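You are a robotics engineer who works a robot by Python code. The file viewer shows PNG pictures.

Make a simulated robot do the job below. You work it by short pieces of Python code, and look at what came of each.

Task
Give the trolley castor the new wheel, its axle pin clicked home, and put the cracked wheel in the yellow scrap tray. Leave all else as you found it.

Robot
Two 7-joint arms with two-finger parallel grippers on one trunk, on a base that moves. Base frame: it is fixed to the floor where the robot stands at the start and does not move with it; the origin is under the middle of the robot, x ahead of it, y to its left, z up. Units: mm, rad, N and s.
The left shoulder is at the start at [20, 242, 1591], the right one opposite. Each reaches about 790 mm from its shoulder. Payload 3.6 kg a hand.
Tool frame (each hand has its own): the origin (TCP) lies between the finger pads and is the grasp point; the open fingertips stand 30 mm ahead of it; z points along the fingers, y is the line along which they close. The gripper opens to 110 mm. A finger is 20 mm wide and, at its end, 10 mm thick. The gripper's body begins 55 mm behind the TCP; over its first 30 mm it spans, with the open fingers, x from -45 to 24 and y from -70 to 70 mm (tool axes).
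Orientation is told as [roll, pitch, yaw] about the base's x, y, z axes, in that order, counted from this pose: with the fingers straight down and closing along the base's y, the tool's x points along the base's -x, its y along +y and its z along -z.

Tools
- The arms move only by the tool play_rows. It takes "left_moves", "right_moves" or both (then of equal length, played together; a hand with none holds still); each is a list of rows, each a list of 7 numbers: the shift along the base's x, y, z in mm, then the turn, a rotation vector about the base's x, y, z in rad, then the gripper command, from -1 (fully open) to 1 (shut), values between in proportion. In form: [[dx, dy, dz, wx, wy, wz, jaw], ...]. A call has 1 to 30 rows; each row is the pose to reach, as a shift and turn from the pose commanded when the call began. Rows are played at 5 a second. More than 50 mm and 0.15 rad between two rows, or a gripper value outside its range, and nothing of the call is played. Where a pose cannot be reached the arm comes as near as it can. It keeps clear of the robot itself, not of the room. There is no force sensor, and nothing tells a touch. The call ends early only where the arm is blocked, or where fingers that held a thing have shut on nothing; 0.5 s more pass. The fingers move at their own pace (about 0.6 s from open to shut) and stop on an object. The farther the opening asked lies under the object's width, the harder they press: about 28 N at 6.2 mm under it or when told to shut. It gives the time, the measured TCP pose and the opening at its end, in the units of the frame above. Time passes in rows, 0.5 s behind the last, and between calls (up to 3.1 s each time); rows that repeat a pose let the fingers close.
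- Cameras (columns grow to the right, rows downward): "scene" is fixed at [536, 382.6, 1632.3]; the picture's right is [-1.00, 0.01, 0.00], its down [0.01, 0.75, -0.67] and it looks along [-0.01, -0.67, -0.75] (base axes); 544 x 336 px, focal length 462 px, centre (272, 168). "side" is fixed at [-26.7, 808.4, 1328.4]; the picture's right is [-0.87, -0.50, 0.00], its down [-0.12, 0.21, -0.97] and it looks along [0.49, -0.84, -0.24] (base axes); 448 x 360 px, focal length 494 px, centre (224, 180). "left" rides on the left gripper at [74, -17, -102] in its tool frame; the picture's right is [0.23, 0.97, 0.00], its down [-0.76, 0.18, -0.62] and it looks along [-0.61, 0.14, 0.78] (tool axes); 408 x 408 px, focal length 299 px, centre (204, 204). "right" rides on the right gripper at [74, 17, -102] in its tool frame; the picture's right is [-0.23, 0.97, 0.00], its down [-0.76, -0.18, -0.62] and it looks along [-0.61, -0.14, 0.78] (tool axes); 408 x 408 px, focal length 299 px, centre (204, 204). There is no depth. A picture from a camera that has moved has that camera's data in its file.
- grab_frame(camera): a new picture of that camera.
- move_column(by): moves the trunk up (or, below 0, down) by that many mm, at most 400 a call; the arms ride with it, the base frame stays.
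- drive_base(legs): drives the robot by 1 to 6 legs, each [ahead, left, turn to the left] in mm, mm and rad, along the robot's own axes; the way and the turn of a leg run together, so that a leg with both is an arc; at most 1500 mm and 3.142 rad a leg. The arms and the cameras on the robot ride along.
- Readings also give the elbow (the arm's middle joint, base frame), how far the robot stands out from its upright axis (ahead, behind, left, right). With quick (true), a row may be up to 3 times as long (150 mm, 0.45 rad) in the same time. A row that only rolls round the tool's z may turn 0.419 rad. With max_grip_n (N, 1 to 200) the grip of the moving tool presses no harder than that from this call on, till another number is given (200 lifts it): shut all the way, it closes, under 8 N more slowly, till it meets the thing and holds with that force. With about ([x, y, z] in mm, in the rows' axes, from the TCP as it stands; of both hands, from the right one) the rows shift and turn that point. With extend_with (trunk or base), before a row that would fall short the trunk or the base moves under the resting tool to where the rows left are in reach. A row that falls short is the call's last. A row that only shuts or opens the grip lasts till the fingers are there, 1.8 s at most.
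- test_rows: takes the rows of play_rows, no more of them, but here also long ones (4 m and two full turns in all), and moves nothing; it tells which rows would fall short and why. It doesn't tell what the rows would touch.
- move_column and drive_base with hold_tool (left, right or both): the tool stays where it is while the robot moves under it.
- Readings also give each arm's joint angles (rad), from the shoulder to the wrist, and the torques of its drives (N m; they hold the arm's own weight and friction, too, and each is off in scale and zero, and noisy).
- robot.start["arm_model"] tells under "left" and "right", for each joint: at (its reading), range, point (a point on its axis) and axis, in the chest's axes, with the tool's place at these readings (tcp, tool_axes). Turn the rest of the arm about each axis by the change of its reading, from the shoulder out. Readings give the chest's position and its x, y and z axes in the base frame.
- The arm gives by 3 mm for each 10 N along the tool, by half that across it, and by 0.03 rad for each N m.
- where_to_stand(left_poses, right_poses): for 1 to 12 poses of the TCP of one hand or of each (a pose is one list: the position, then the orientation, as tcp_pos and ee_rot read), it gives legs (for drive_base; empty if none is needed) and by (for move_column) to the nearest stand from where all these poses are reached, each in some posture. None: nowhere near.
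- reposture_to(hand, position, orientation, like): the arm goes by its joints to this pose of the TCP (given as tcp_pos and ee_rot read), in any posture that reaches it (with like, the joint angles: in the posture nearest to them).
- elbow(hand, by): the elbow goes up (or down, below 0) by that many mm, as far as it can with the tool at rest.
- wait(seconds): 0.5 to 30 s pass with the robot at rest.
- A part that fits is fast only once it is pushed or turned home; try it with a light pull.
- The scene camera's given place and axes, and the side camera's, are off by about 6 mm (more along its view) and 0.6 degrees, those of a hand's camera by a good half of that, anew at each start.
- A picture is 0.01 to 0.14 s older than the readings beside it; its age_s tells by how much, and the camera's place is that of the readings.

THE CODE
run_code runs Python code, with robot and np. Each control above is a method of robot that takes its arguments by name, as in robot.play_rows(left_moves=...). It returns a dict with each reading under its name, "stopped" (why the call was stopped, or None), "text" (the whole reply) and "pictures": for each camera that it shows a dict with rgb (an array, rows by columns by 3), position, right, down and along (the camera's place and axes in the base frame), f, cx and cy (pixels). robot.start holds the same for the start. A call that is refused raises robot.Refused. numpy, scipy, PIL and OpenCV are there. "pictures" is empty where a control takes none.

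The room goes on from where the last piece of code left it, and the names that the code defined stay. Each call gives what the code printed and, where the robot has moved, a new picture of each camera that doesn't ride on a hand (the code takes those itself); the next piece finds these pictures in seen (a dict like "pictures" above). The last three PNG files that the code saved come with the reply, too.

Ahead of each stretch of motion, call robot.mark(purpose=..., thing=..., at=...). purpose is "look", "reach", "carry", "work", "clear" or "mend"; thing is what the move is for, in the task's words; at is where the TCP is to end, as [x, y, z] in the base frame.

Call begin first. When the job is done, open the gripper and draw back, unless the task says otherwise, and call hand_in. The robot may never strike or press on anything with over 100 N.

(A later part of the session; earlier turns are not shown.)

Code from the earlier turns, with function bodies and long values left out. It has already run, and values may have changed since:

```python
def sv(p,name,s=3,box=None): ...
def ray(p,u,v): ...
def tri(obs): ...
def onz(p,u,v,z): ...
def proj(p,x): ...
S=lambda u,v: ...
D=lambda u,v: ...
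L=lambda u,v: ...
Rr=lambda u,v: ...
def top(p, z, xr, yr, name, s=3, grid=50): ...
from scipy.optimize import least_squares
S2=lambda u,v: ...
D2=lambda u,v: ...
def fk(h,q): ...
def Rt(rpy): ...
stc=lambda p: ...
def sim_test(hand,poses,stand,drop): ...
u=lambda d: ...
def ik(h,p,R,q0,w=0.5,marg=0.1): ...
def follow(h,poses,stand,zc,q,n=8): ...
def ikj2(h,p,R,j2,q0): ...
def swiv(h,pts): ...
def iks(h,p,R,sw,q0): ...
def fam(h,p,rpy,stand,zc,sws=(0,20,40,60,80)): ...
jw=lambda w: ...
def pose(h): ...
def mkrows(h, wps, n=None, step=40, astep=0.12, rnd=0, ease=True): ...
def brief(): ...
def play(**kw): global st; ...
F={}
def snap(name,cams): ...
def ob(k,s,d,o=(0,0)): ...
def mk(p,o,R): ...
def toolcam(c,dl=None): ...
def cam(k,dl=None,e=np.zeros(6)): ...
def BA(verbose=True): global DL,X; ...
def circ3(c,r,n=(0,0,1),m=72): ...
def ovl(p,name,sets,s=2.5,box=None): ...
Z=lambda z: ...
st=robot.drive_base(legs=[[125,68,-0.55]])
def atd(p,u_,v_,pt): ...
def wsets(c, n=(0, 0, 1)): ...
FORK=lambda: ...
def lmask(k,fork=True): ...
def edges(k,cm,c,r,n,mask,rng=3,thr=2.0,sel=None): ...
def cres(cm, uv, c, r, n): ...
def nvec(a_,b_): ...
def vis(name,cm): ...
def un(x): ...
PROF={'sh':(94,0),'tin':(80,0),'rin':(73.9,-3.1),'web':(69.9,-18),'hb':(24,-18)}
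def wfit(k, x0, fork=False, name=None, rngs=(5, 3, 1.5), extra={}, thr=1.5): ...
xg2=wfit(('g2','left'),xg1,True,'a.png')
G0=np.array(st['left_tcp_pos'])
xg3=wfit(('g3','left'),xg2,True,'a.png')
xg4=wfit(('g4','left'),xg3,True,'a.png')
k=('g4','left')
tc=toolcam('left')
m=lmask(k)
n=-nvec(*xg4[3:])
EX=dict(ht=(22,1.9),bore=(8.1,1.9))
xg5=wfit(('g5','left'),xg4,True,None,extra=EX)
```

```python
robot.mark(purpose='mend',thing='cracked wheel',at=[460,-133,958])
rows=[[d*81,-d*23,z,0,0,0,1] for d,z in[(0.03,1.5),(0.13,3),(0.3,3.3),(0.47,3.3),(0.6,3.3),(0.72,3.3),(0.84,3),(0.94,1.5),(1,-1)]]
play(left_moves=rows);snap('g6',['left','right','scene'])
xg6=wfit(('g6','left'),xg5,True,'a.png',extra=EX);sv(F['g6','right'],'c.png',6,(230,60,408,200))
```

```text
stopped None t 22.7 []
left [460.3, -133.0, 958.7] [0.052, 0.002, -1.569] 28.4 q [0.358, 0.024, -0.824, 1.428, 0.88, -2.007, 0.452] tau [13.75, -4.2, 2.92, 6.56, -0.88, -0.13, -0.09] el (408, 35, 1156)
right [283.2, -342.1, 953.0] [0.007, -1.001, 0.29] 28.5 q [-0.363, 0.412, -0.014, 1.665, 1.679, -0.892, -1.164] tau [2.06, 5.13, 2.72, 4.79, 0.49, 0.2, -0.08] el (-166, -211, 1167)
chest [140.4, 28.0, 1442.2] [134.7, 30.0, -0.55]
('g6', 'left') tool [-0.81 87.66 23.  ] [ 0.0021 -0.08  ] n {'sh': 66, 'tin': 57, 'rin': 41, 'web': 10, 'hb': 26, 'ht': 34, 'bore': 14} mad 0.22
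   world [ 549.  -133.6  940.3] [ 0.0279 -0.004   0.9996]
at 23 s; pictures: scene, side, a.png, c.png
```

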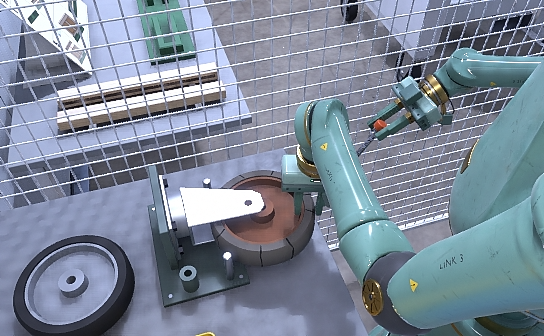

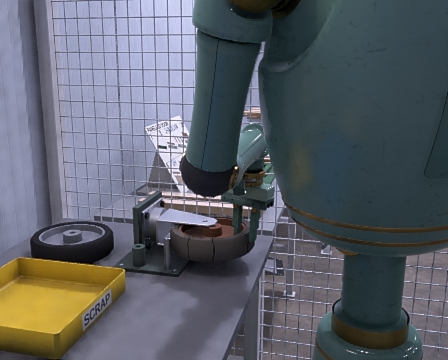

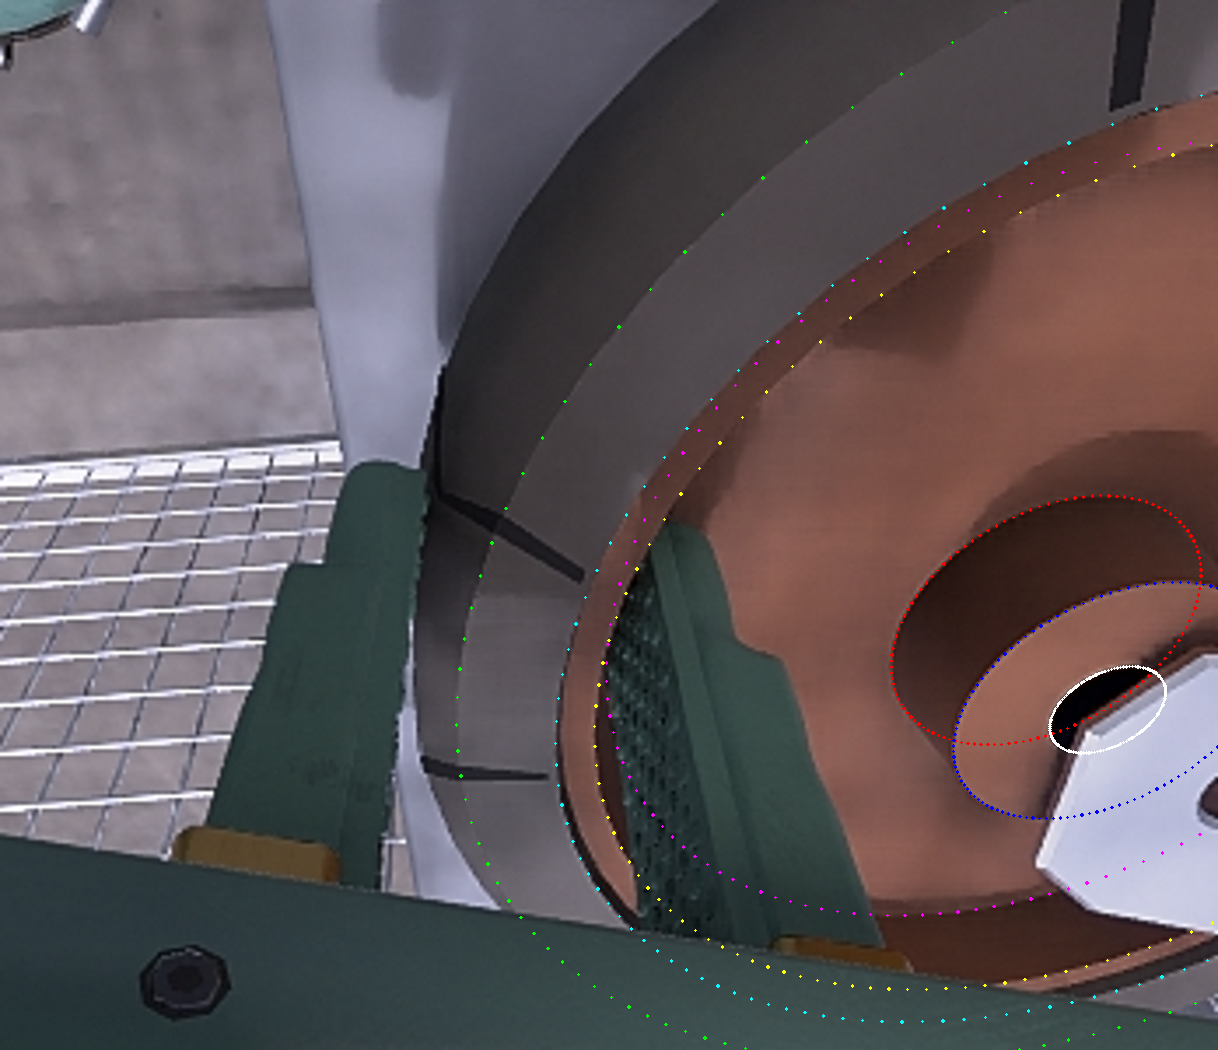

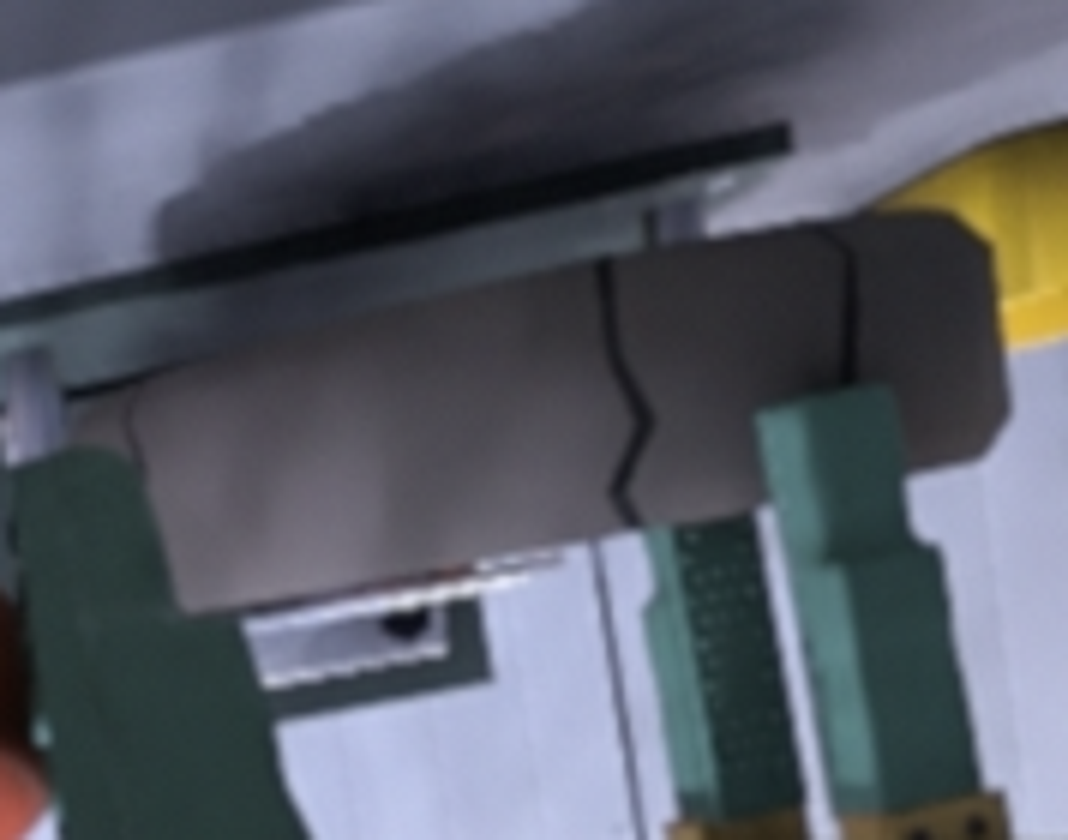

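```python
HB=(0,-0.35,np.radians(-10));dv=u(-10)
hub=np.array([549,-133.6,0]);T=hub-9.6*dv+Z(955.6)
robot.mark(purpose='mend',thing='cracked wheel',at=[460,-133,955])
play(left_moves=[[0,0,-3,0,0,0,1],[0,0,-3,0,0,0,jw(48)]]);snap('g7',['left'])
xg7=wfit(('g7','left'),xg6+[0,0,-3,0,0.03],True,'a.png',rngs=(8,5,3,1.5),extra=EX)
```

```text
stopped None t 23.5 []
left [460.3, -131.4, 953.6] [0.035, 0.001, -1.568] 48.4 q [0.363, 0.023, -0.82, 1.401, 0.887, -1.984, 0.431] tau [9.92, -3.5, 2.03, 5.73, -0.07, 0.13, -0.01] el (407, 31, 1156)
right [283.2, -341.9, 953.0] [0.007, -1.001, 0.29] 28.5 q [-0.361, 0.412, -0.014, 1.665, 1.679, -0.892, -1.164] tau [1.74, 5.02, 2.43, 4.91, 0.45, 0.21, -0.1] el (-168, -215, 1162)
chest [139.9, 28.6, 1442.6] [134.8, 30.0, -0.55]
('g7', 'left') tool [-1.57 83.69 20.19] [ 0.0364 -0.0938] n {'sh': 11, 'tin': 37, 'rin': 33, 'web': 13, 'hb': 21, 'ht': 5, 'bore': 26} mad 0.31
   world [ 544.6 -132.7  936.4] [ 0.0585 -0.037   0.9976]
at 24 s; pictures: scene, side, a.png
```

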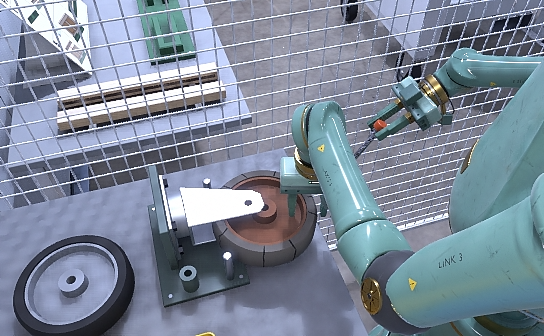

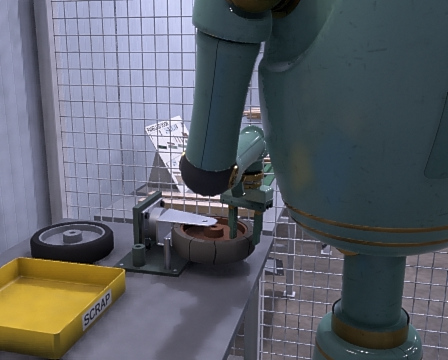

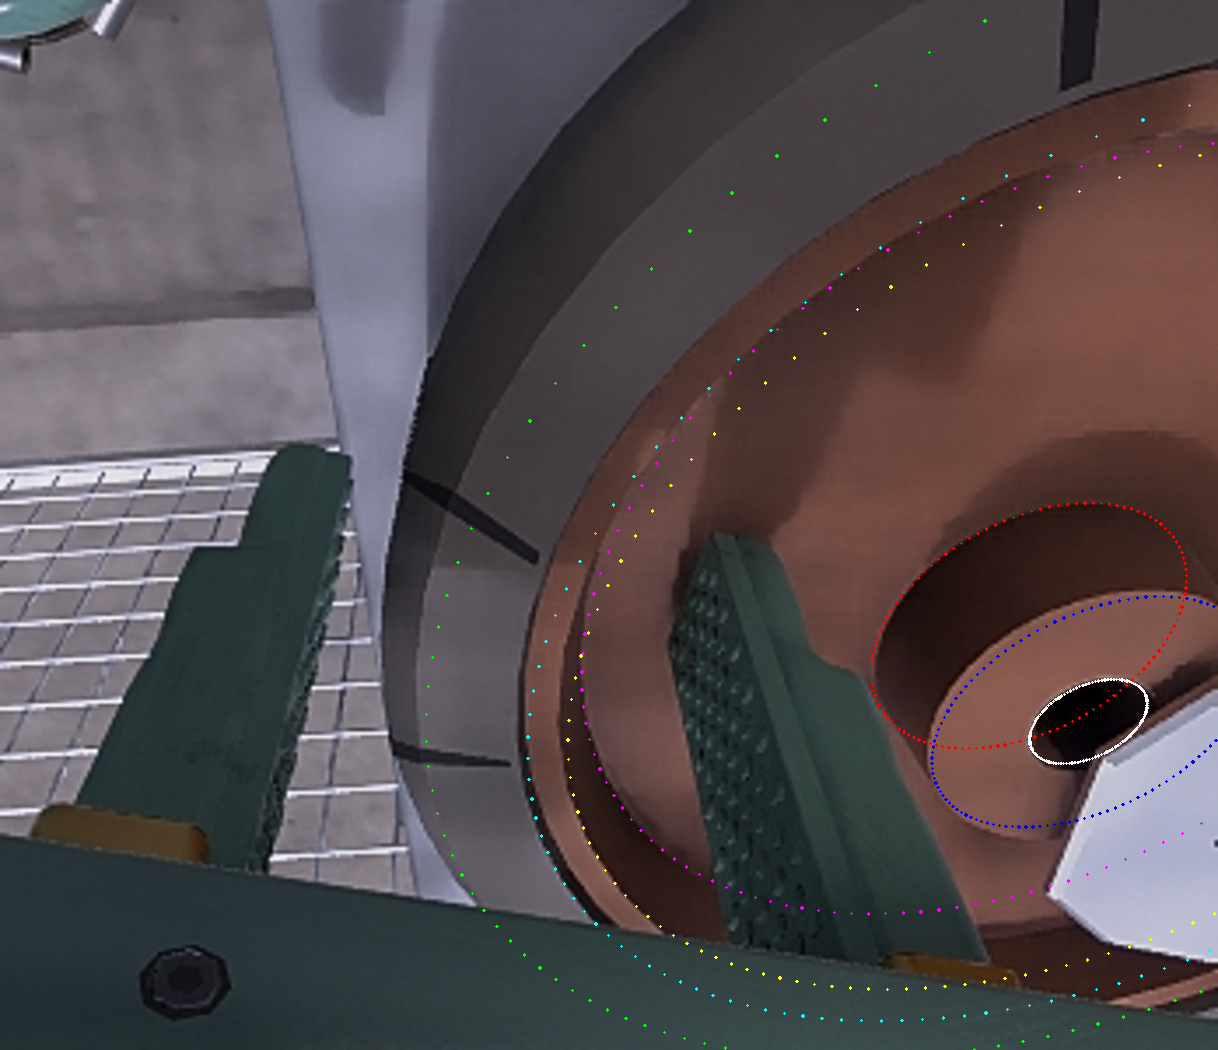

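```python
def pfit(k,pts,x0):
    tc=toolcam('left');pf=dict(PROF,**EX);nv=lambda x:-nvec(x[3],x[4])
    s=least_squares(lambda x:np.concatenate([cres(tc,np.array(p,float),x[:3]+nv(x)*pf[n][1],pf[n][0],nv(x)) for n,p in pts.items()]),x0,x_scale='jac');return s.x
cv_=lambda d,s,o:{k:np.array(v)/s+o for k,v in d.items()}
x0=pfit(('g7','left'),cv_({'tin':[(518,715),(1210,60),(800,245),(598,920)],'hb':[(872,680),(1090,502)],'ht':[(928,760),(1160,590),(1040,838)],'sh':[(418,690),(915,3)]},3.5,[60,0]),xg6)
xg7=wfit(('g7','left'),x0,True,'a.png',rngs=(3,2,1.5),extra=EX)
snap('g7',['right']);sv(F['g7','right'],'c.png',6,(230,60,408,200))
```

```text
('g7', 'left') tool [-0.15 81.98 17.12] [-0.0091  0.0119] n {'sh': 64, 'tin': 56, 'rin': 75, 'web': 16, 'hb': 21, 'ht': 25, 'bore': 27} mad 0.23
   world [ 542.8 -131.3  939.4] [-0.0469  0.008   0.9989]
at 24 s; pictures: a.png, c.png
```

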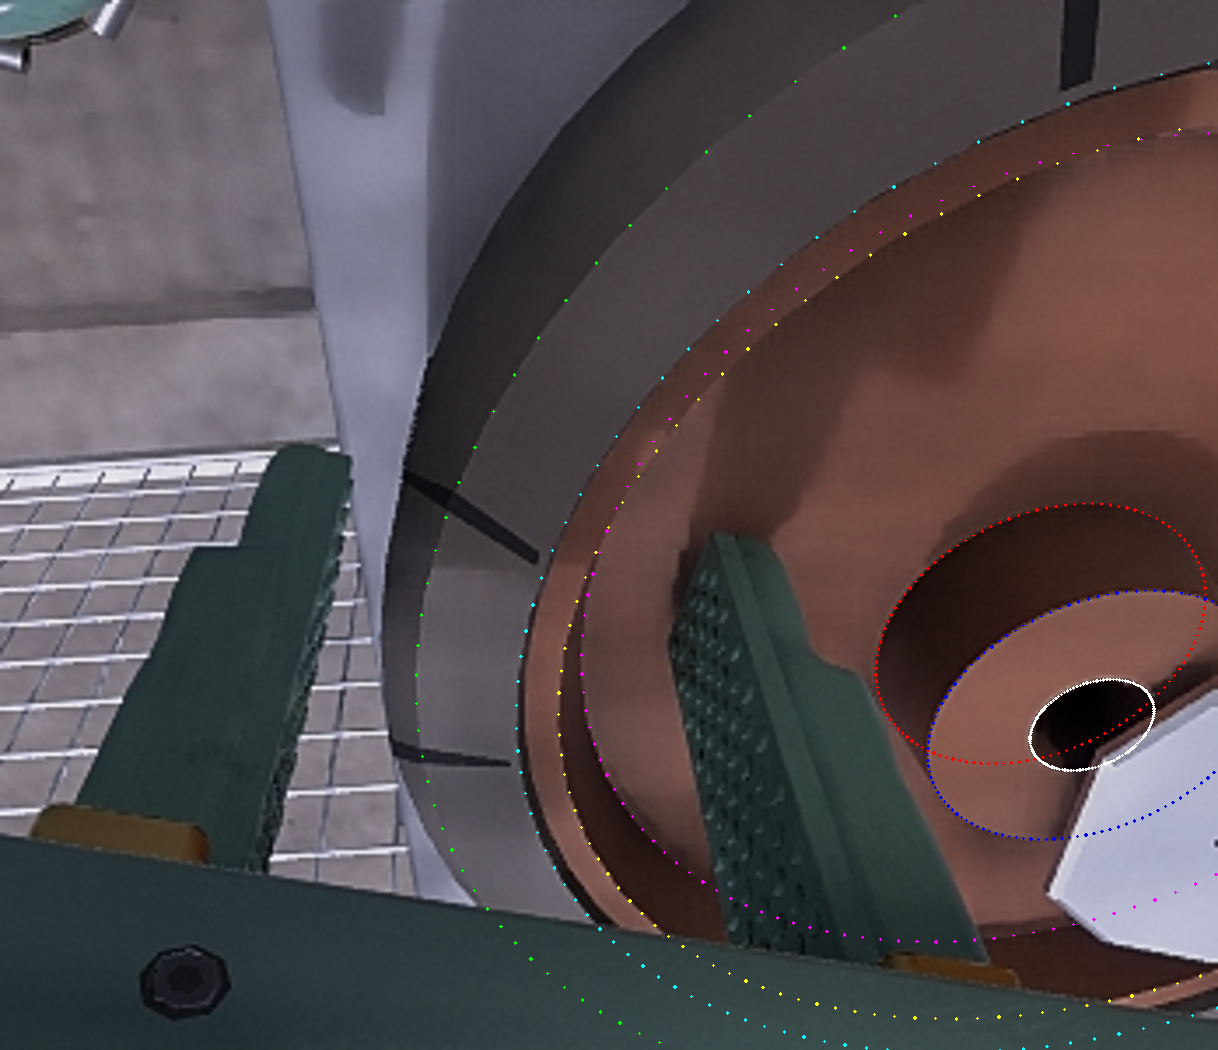

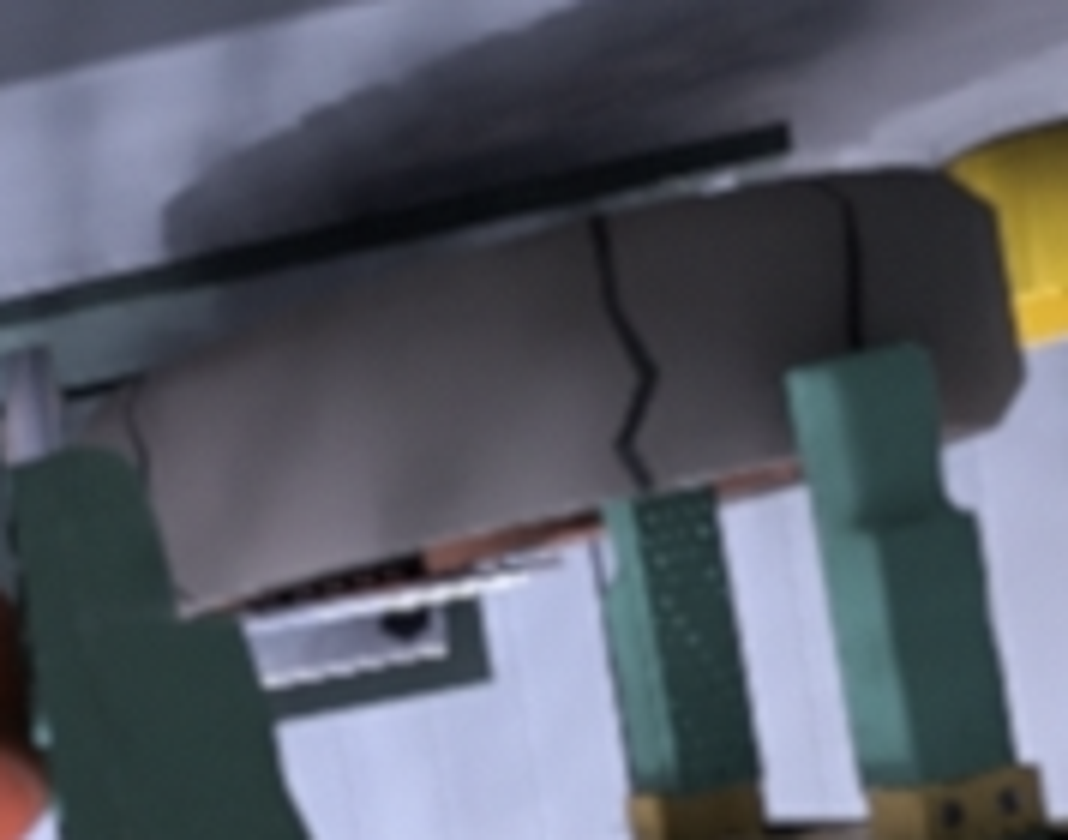

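```python
hub=np.array([543.2,-131.4,0]);T=hub-8.2*dv+Z(955.3)
p0=pose('left')[0]
rows=mkrows('left',[(p0+[2,0,34],None,jw(48)),(T+Z(36)-3*dv,HB,jw(66)),(T+Z(14)-2*dv,HB,None)],rnd=12,astep=0.135)
t=robot.test_rows(left_moves=rows)['text'];print(len(rows),t,np.round(rows[:5],2))
if t.startswith('every'):
    robot.mark(purpose='reach',thing='cracked wheel',at=list(T))
    play(left_moves=rows);snap('h1',['left','right'])
    def guess(k,c,n=(0,0,1)):
        R=Rt(F[k]['rot']);nt=-R.T@np.array(n,float);return np.r_[R.T@(np.array(c)-F[k]['tcp']),nt[0]/nt[2],nt[1]/nt[2]]
    xh1=wfit(('h1','left'),guess(('h1','left'),(542.8,-131.3,939.4),(-.047,.008,1)),True,'a.png',extra=EX)
    sv(F['h1','right'],'c.png',6,(230,60,408,200))
```

```text
14 every row is in reach [[ 8.100e-01  0.000e+00  1.369e+01  0.000e+00  0.000e+00  0.000e+00
   1.300e-01]
 [ 3.520e+00  4.000e-02  3.383e+01 -1.000e-02 -0.000e+00  3.000e-02
   1.200e-01]
 [ 9.990e+00  2.200e-01  3.442e+01 -4.000e-02 -2.000e-02  1.600e-01
   9.000e-02]
 [ 1.647e+01  4.000e-01  3.477e+01 -7.000e-02 -4.000e-02  2.800e-01
   6.000e-02]
 [ 2.296e+01  5.800e-01  3.511e+01 -9.000e-02 -6.000e-02  4.100e-01
   3.000e-02]]
stopped None t 26.8 []
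left [533.9, -129.3, 969.1] [0.002, -0.348, -0.181] 65.4 q [0.246, -0.072, -0.576, 1.443, 0.337, -1.78, 1.501] tau [9.84, -3.86, 0.61, 6.23, -0.16, 0.24, -0.08] el (369, 37, 1146)
right [283.2, -342.0, 953.1] [0.007, -1.001, 0.29] 28.5 q [-0.363, 0.412, -0.014, 1.667, 1.679, -0.892, -1.162] tau [1.86, 5.22, 2.53, 4.86, 0.47, 0.14, -0.11] el (-171, -216, 1164)
chest [140.0, 28.5, 1442.4] [134.7, 30.0, -0.55]
('h1', 'left') tool [-1.17  0.34 30.96] [ 0.3059 -0.0056] n {'sh': 53, 'tin': 28, 'rin': 107, 'web': 52, 'hb': 21, 'ht': 42, 'bore': 18} mad 0.24
   world [ 545.4 -131.   940.4] [-0.0496  0.0126  0.9987]
at 27 s; pictures: scene, side, a.png, c.png
```

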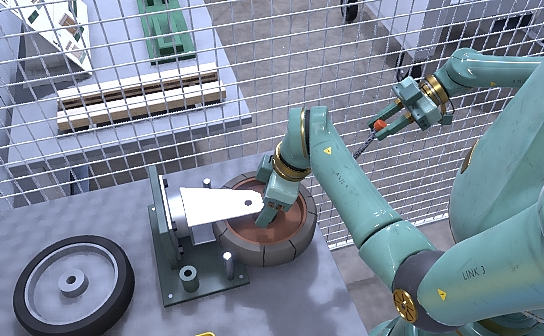

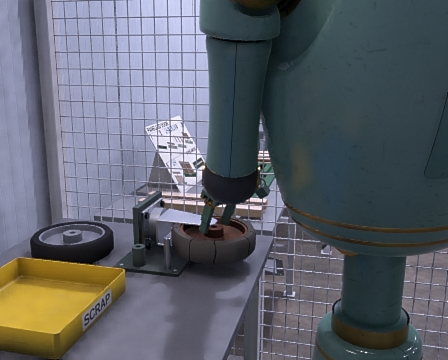

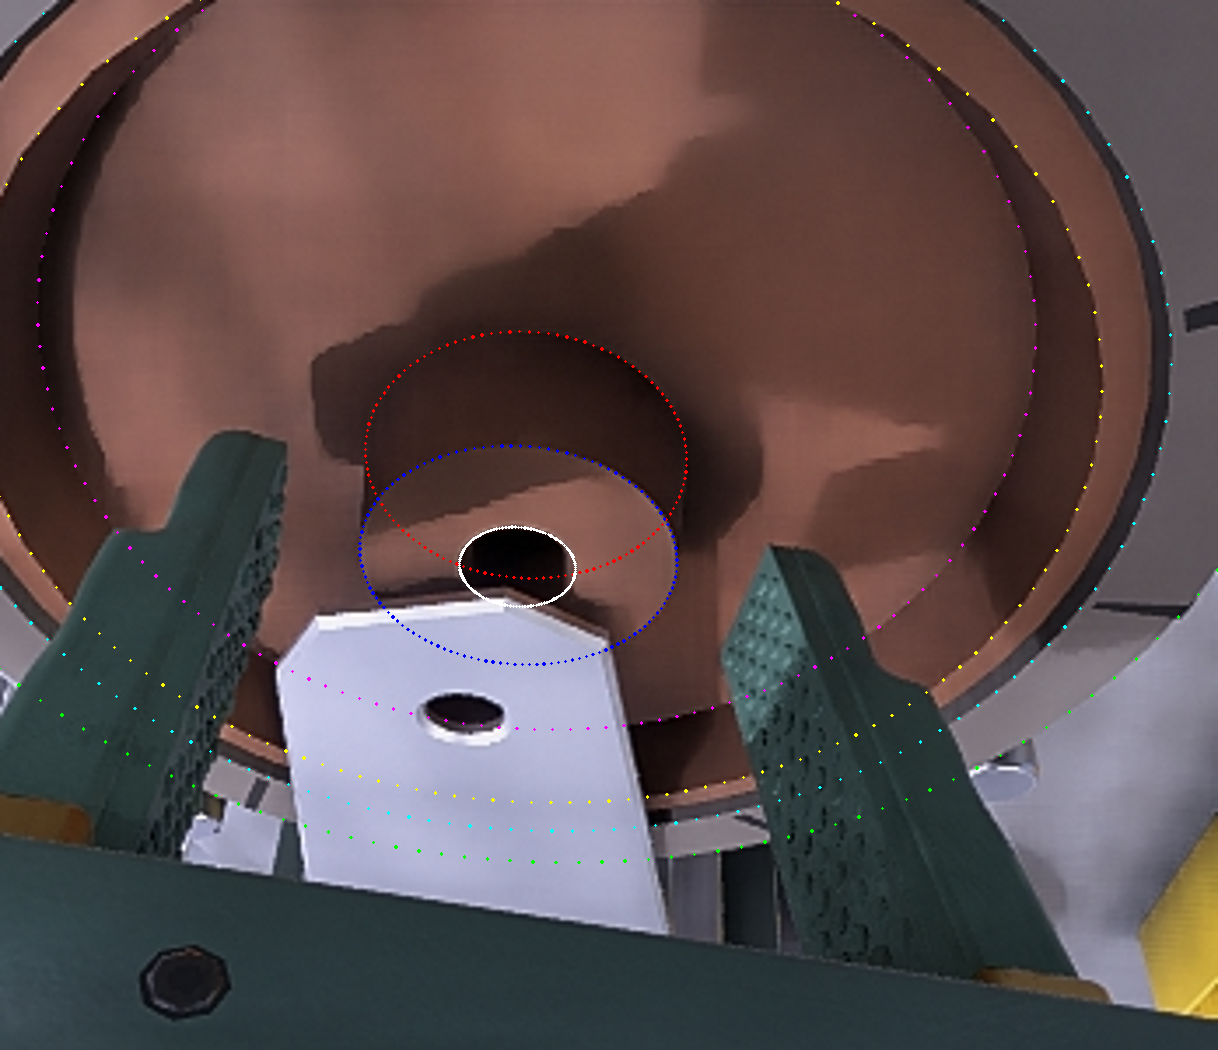

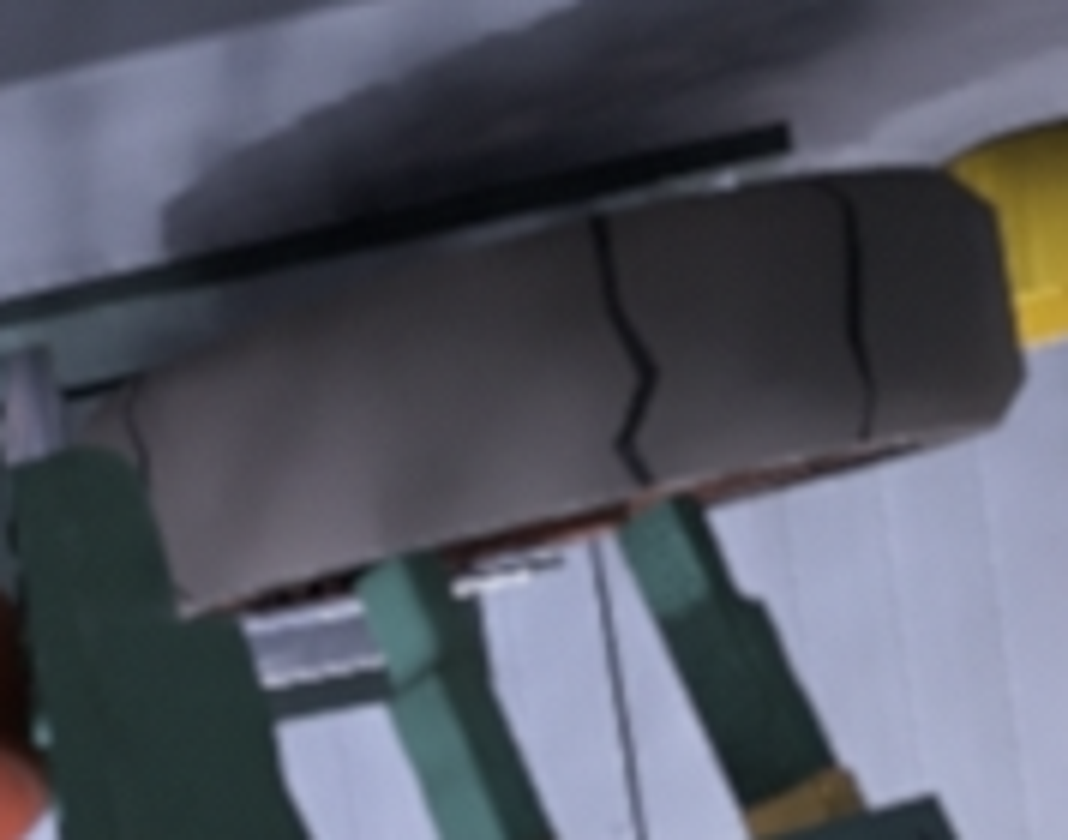

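```python
d=Rt(st['left_ee_rot'])@np.array([0.9,0.34,14.5]);print(d)
play(left_moves=[list(d*0.5)+[0,0,0,jw(66)],list(d)+[0,0,0,jw(58)],list(d)+[0,0,0,1]]);snap('h2',['left'])
xh2=wfit(('h2','left'),xh1-[0.9,.34,14.5,0,0],True,'a.png',extra=EX)
```

```text
[  4.09794655  -0.3748085  -13.93707116]
stopped None t 28.4 []
left [537.6, -129.7, 955.2] [0.002, -0.348, -0.181] 43.3 q [0.265, -0.063, -0.586, 1.381, 0.325, -1.716, 1.492] tau [10.22, -4.27, 0.93, 5.37, -0.1, 0.15, -0.07] el (379, 35, 1148)
right [283.2, -341.9, 953.1] [0.007, -1.001, 0.29] 28.5 q [-0.363, 0.412, -0.014, 1.667, 1.679, -0.892, -1.162] tau [1.96, 4.93, 2.65, 4.9, 0.47, 0.21, -0.07] el (-171, -216, 1164)
chest [139.9, 28.6, 1442.4] [134.7, 30.0, -0.55]
('h2', 'left') tool [-1.09  0.62 16.61] [ 0.3067 -0.0068] n {'sh': 31, 'tin': 22, 'rin': 114, 'web': 59, 'hb': 22, 'ht': 19, 'bore': 24} mad 0.19
   world [ 544.3 -130.3  940. ] [-0.0488  0.0136  0.9987]
at 28 s; pictures: scene, side, a.png
```

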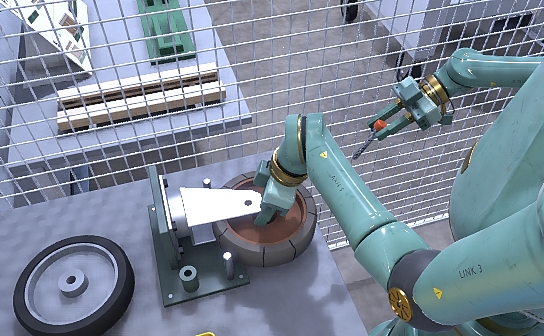

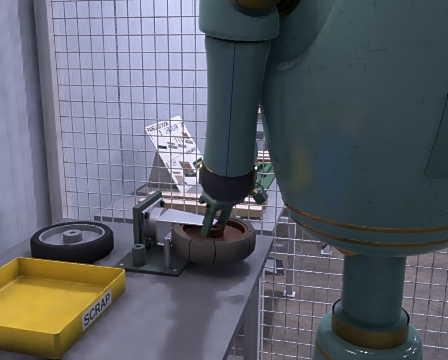

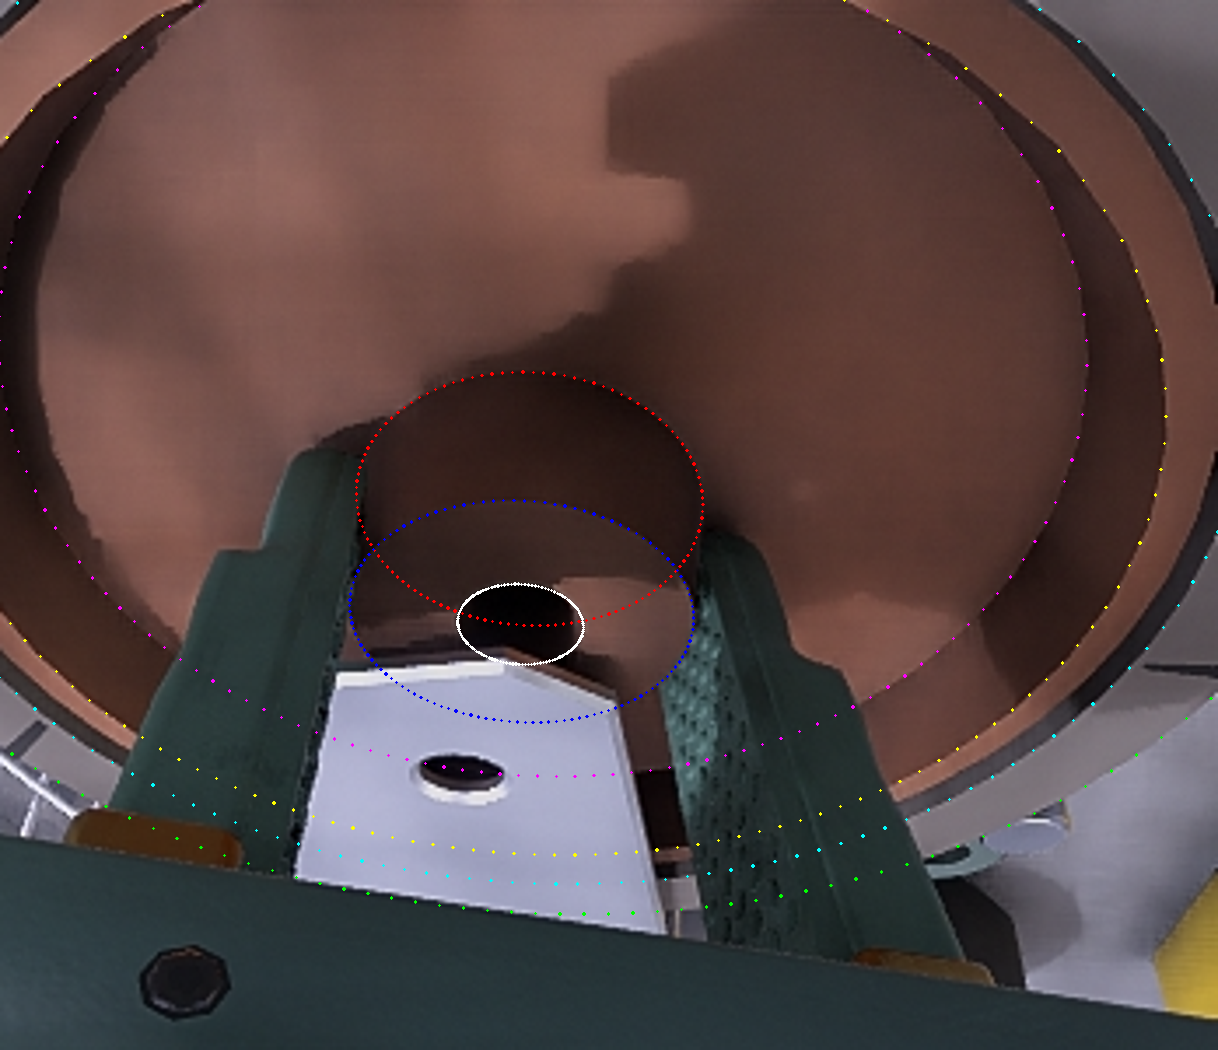

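```python
cs_,cd_,cl_=cam(('0','scene')),cam(('0','side')),cam(('0','left'))
T1=tri([(cd_,374/3,808/3),(cl_,355/2,487/2),(cs_,640/3,998/3)]);T2=tri([(cd_,168/3,1003/3),(cl_,668/2,473/2),(cam(('p1','right')),637/2,268/2)]);T3=tri([(cd_,52/3,773/3),(cam(('r1','right')),944/2.5,311/2.5)])
print(T1,T2,T3,[stc(t[0]) for t in(T1,T2,T3)]);TC=(T2[0]+T3[0])/2;print(TC)
H0=pose('left')[0];ry=u(80)*0.035
robot.mark(purpose='work',thing='cracked wheel',at=list(H0+[-102,54,2]))
rows=[[x,y,z]+list(ry*f_)+[1] for x,y,z,f_ in[(-2,0.4,1,.3),(-10,2,1.5,.7),(-24,5,2,1),(-42,10,2,1),(-61,18,2,1),(-78,29,2,1),(-93,43,2,1),(-102,54,2,1)]]
t=robot.test_rows(left_moves=rows)['text'];print(t)
if t.startswith('every'):
    play(left_moves=rows);snap('h3',['left','right'])
    xh3=wfit(('h3','left'),xh2,False,'a.png',extra=EX);sv(F['h3','right'],'c.png',6,(230,60,408,200))
```

```text
(array([629. ,  87.4, 899.7]), [0.7, 1.0, 1.0]) (array([559.9, 331.5, 897. ]), [1.0, 0.9, 0.2]) (array([872.5, 159.7, 898.2]), [1.9, 1.9]) [(628, -95, 900), (631, 159, 897), (882, -95, 898)]
[716.2 245.6 897.6]
every row is in reach
stopped None t 30.5 []
left [436.2, -76.7, 955.4] [0.0, -0.309, -0.179] 42.7 q [-0.045, -0.01, -0.66, 1.733, 0.278, -1.854, 1.599] tau [9.69, -5.66, -0.46, 9.62, -0.9, 0.14, 0.03] el (322, 116, 1129)
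right [283.6, -342.2, 953.2] [0.007, -1.001, 0.29] 28.5 q [-0.363, 0.412, -0.014, 1.667, 1.679, -0.892, -1.162] tau [1.97, 4.75, 2.64, 4.63, 0.51, 0.18, -0.12] el (-170, -212, 1166)
chest [140.9, 27.4, 1441.9] [134.7, 30.0, -0.55]
('h3', 'left') tool [-0.97  0.6  17.02] [ 0.2628 -0.0045] n {'sh': 44, 'tin': 21, 'rin': 140, 'web': 90, 'hb': 23, 'ht': 40, 'bore': 37} mad 0.22
   world [442.3 -77.2 939.5] [-0.0504  0.0136  0.9986]
at 30 s; pictures: scene, side, a.png, c.png
```

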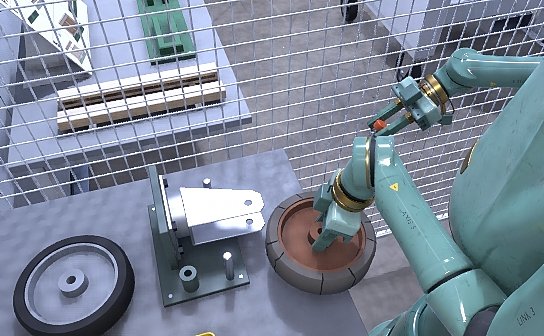

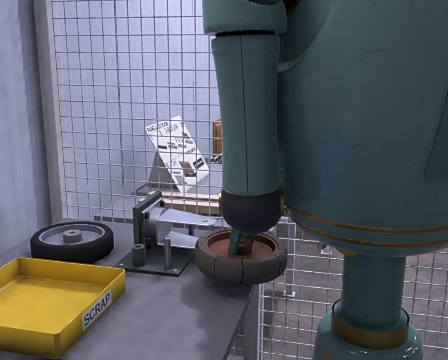

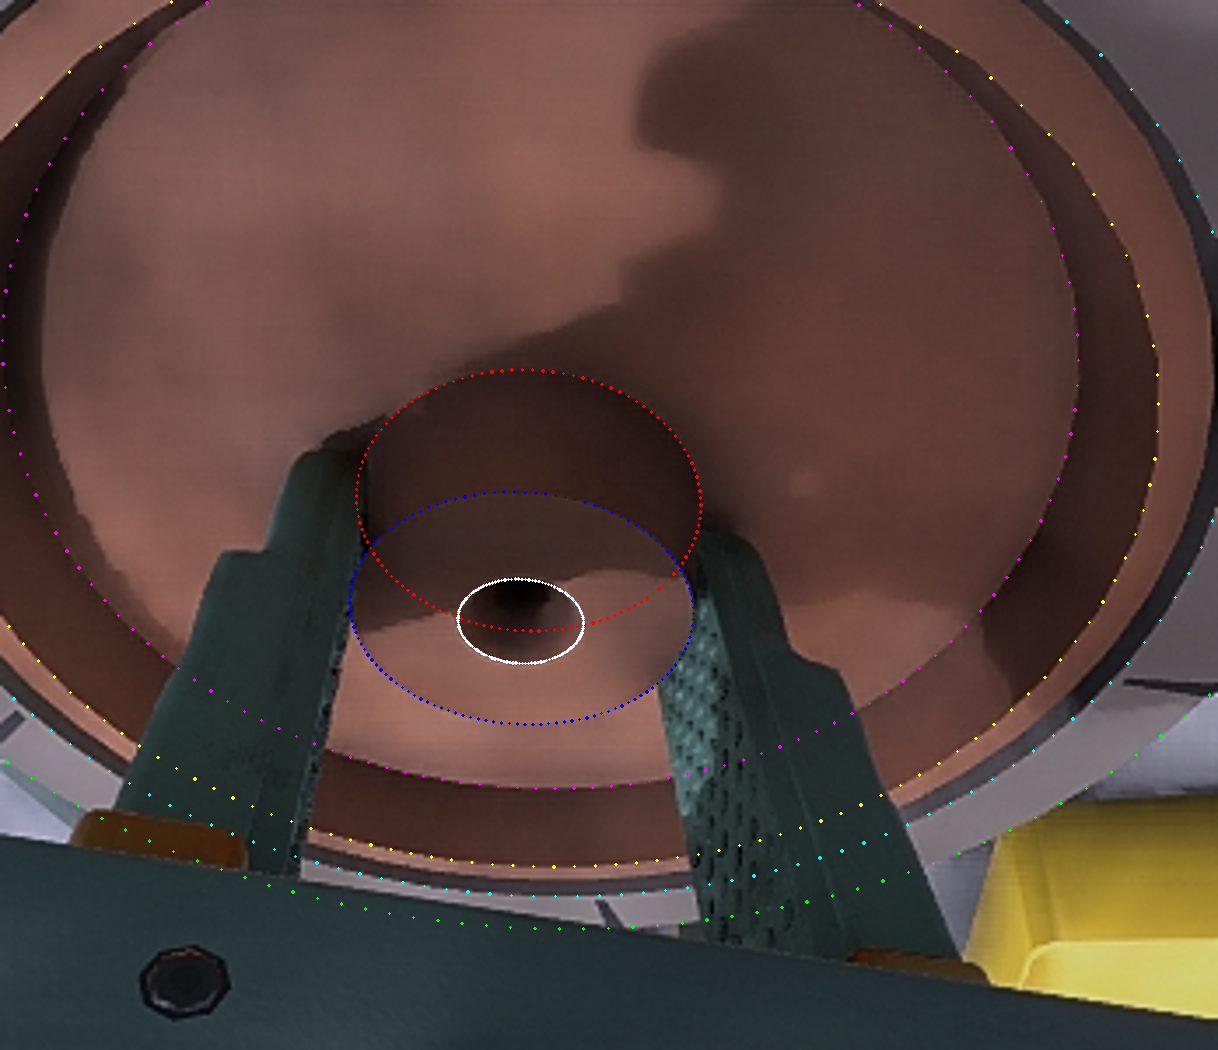

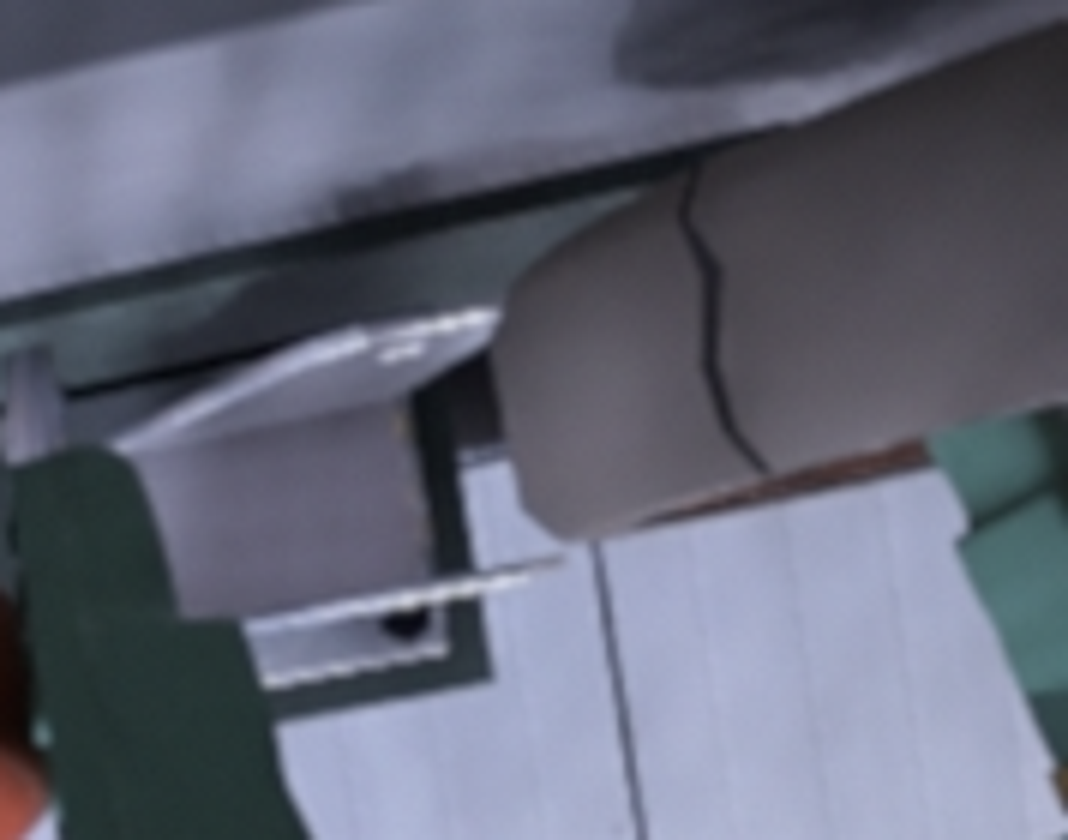

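```python
TR=(0.005,-0.26,-0.179)
rows=mkrows('left',[((455,15,985),None,1),((560,155,998),TR,1),((711,246,998),None,1),((711,246,975),None,1)],step=36,rnd=25)
t=robot.test_rows(left_moves=rows)['text'];print(len(rows),t)
if t.startswith('every'):
    robot.mark(purpose='carry',thing='cracked wheel',at=[711,246,918])
    play(left_moves=rows);snap('h4',['left','right','side','scene'])
    xh4=wfit(('h4','left'),xh3,False,'a.png',extra=EX);sv(F['h4','right'],'c.png',8,(230,80,360,190));sv(F['h4','side'],'b.png',6,(0,190,160,360))
```

```text
16 every row is in reach
stopped None t 34.2 []
left [711.9, 244.2, 976.5] [0.01, -0.27, -0.18] 42.1 q [-0.021, 0.691, -0.01, 1.543, 1.018, -1.492, 0.815] tau [11.72, 11.66, 8.31, 7.82, -0.34, 0.62, 0.0] el (493, 253, 1204)
right [284.6, -344.4, 952.8] [0.006, -1.0, 0.292] 28.5 q [-0.361, 0.412, -0.014, 1.665, 1.679, -0.892, -1.164] tau [1.89, 5.11, 2.67, 4.82, 0.44, 0.2, -0.1] el (-167, -213, 1167)
chest [141.4, 28.7, 1443.2] [134.7, 30.0, -0.55]
('h4', 'left') tool [-1.03  0.62 17.22] [ 0.2657 -0.0063] n {'sh': 46, 'tin': 21, 'rin': 140, 'web': 88, 'hb': 23, 'ht': 40, 'bore': 38} mad 0.23
   world [717.5 244.  960.2] [-0.0108 -0.0017  0.9999]
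at 34 s; pictures: scene, side, a.png, c.png, b.png
```

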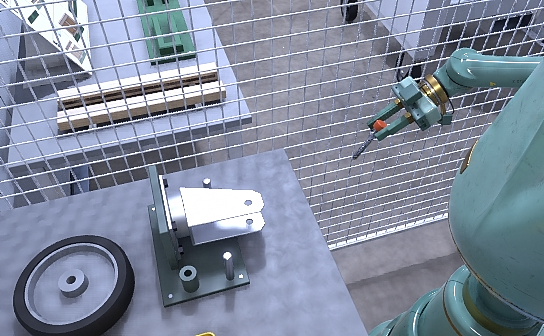

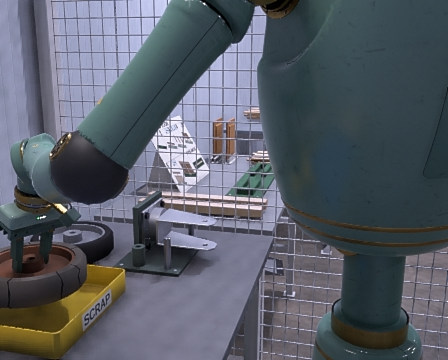

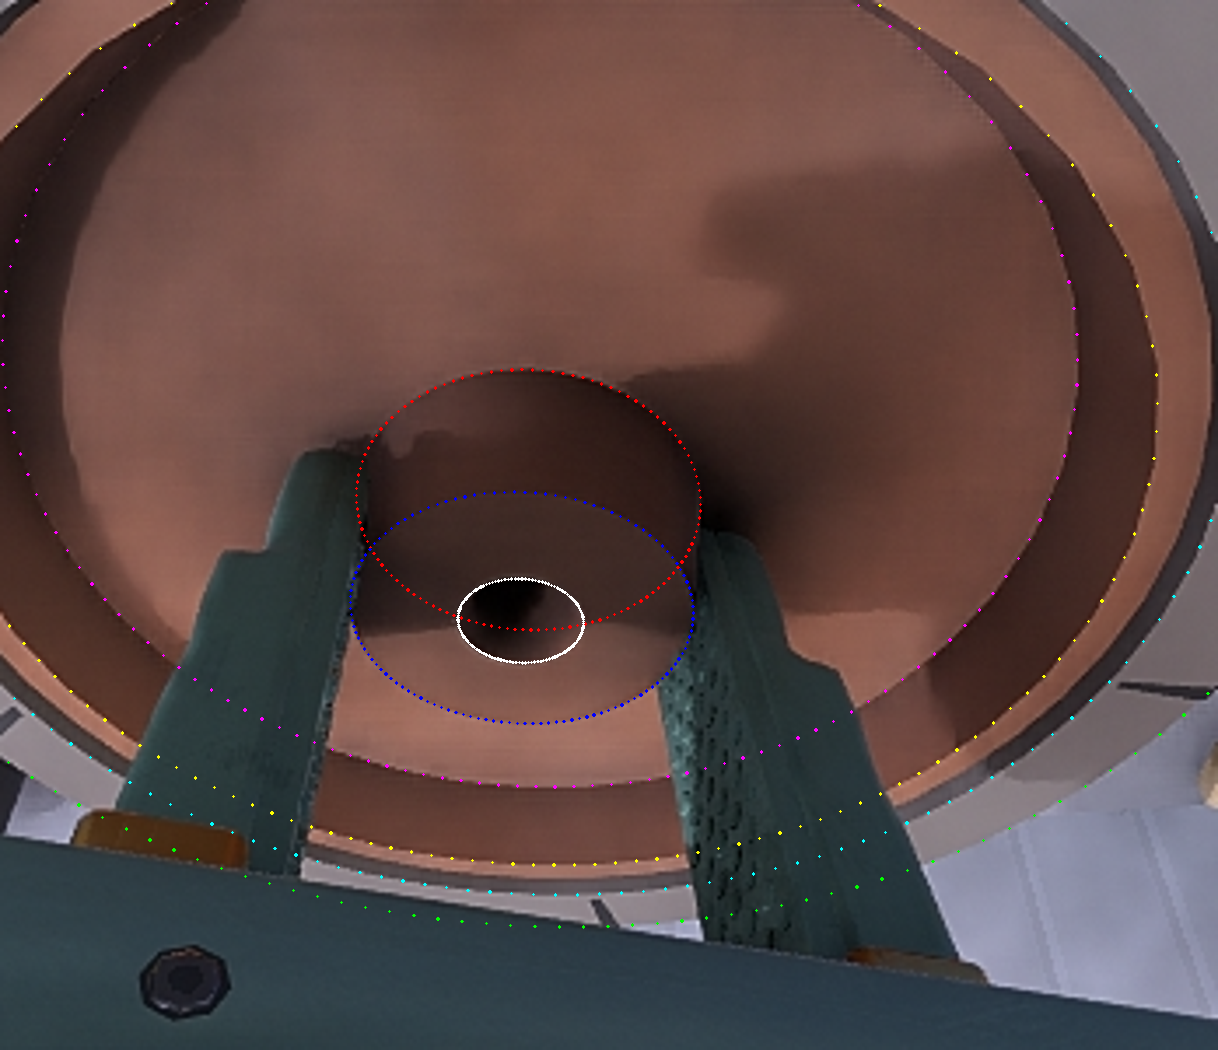

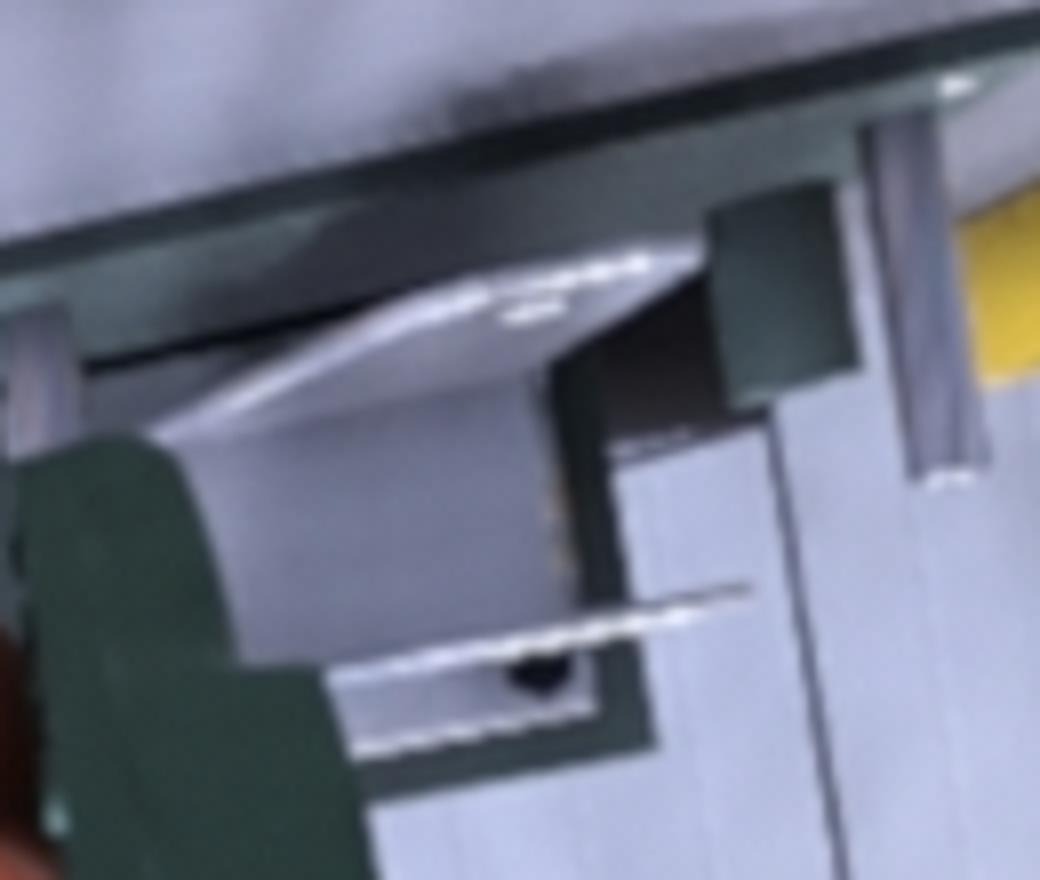

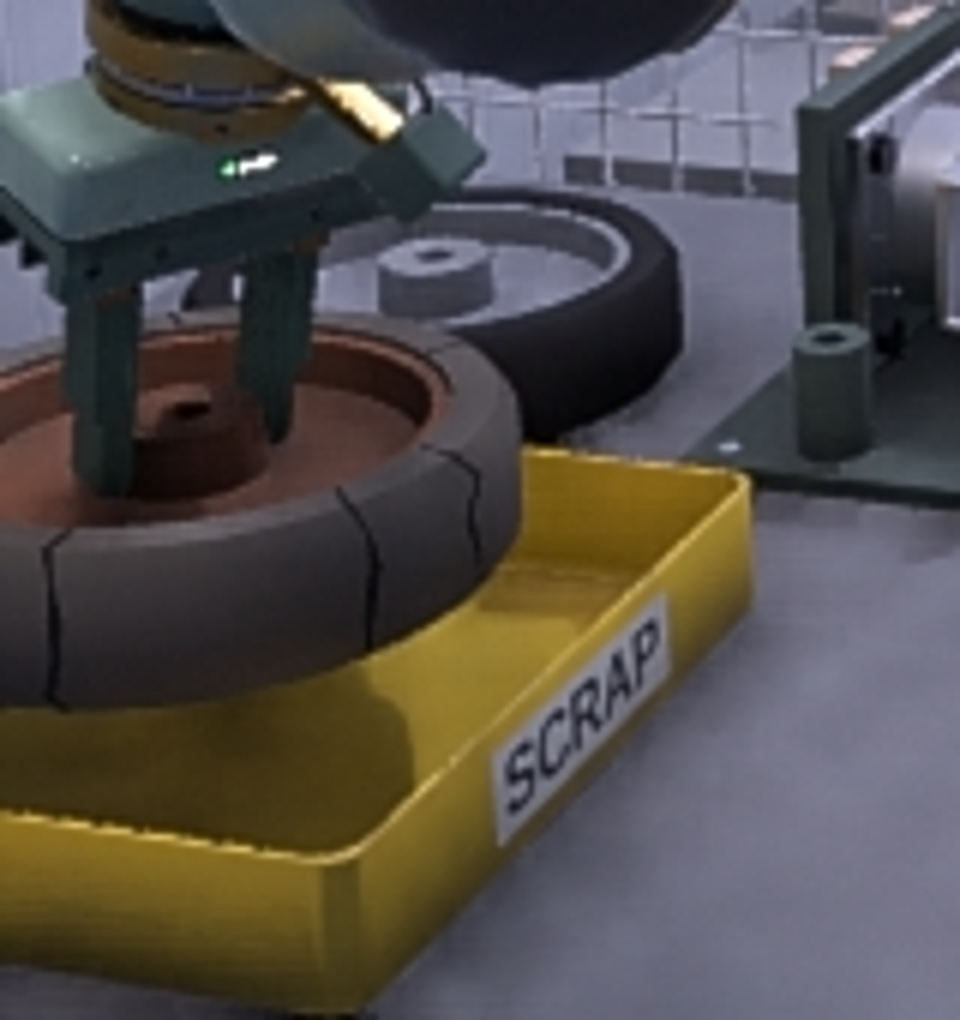

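```python
play(left_moves=[[0,1,-z,0,0.01*z/59,0,1] for z in(8,23,39,50,56,59)]);snap('h5',['left','side'])
xh5=wfit(('h5','left'),xh4,False,None,extra=EX);sv(F['h5','side'],'b.png',6,(0,190,160,360))
```

```text
stopped None t 35.8 []
left [710.5, 245.5, 919.9] [0.003, -0.259, -0.177] 42.1 q [0.033, 0.627, -0.072, 1.332, 0.925, -1.306, 0.679] tau [8.96, 9.41, 5.47, 5.61, -0.32, 0.58, 0.0] el (491, 232, 1193)
right [284.2, -344.5, 952.8] [0.005, -1.003, 0.293] 28.5 q [-0.361, 0.412, -0.014, 1.663, 1.679, -0.892, -1.164] tau [2.22, 4.95, 2.57, 4.64, 0.44, 0.21, -0.07] el (-167, -213, 1167)
chest [140.8, 27.5, 1442.4] [134.7, 30.0, -0.55]
('h5', 'left') tool [-1.03  0.62 17.21] [ 0.2656 -0.0062] n {'sh': 45, 'tin': 21, 'rin': 140, 'web': 84, 'hb': 23, 'ht': 40, 'bore': 39} mad 0.23
   world [715.9 245.2 903.5] [0.0012 0.003  1.    ]
at 36 s; pictures: scene, side, b.png
```

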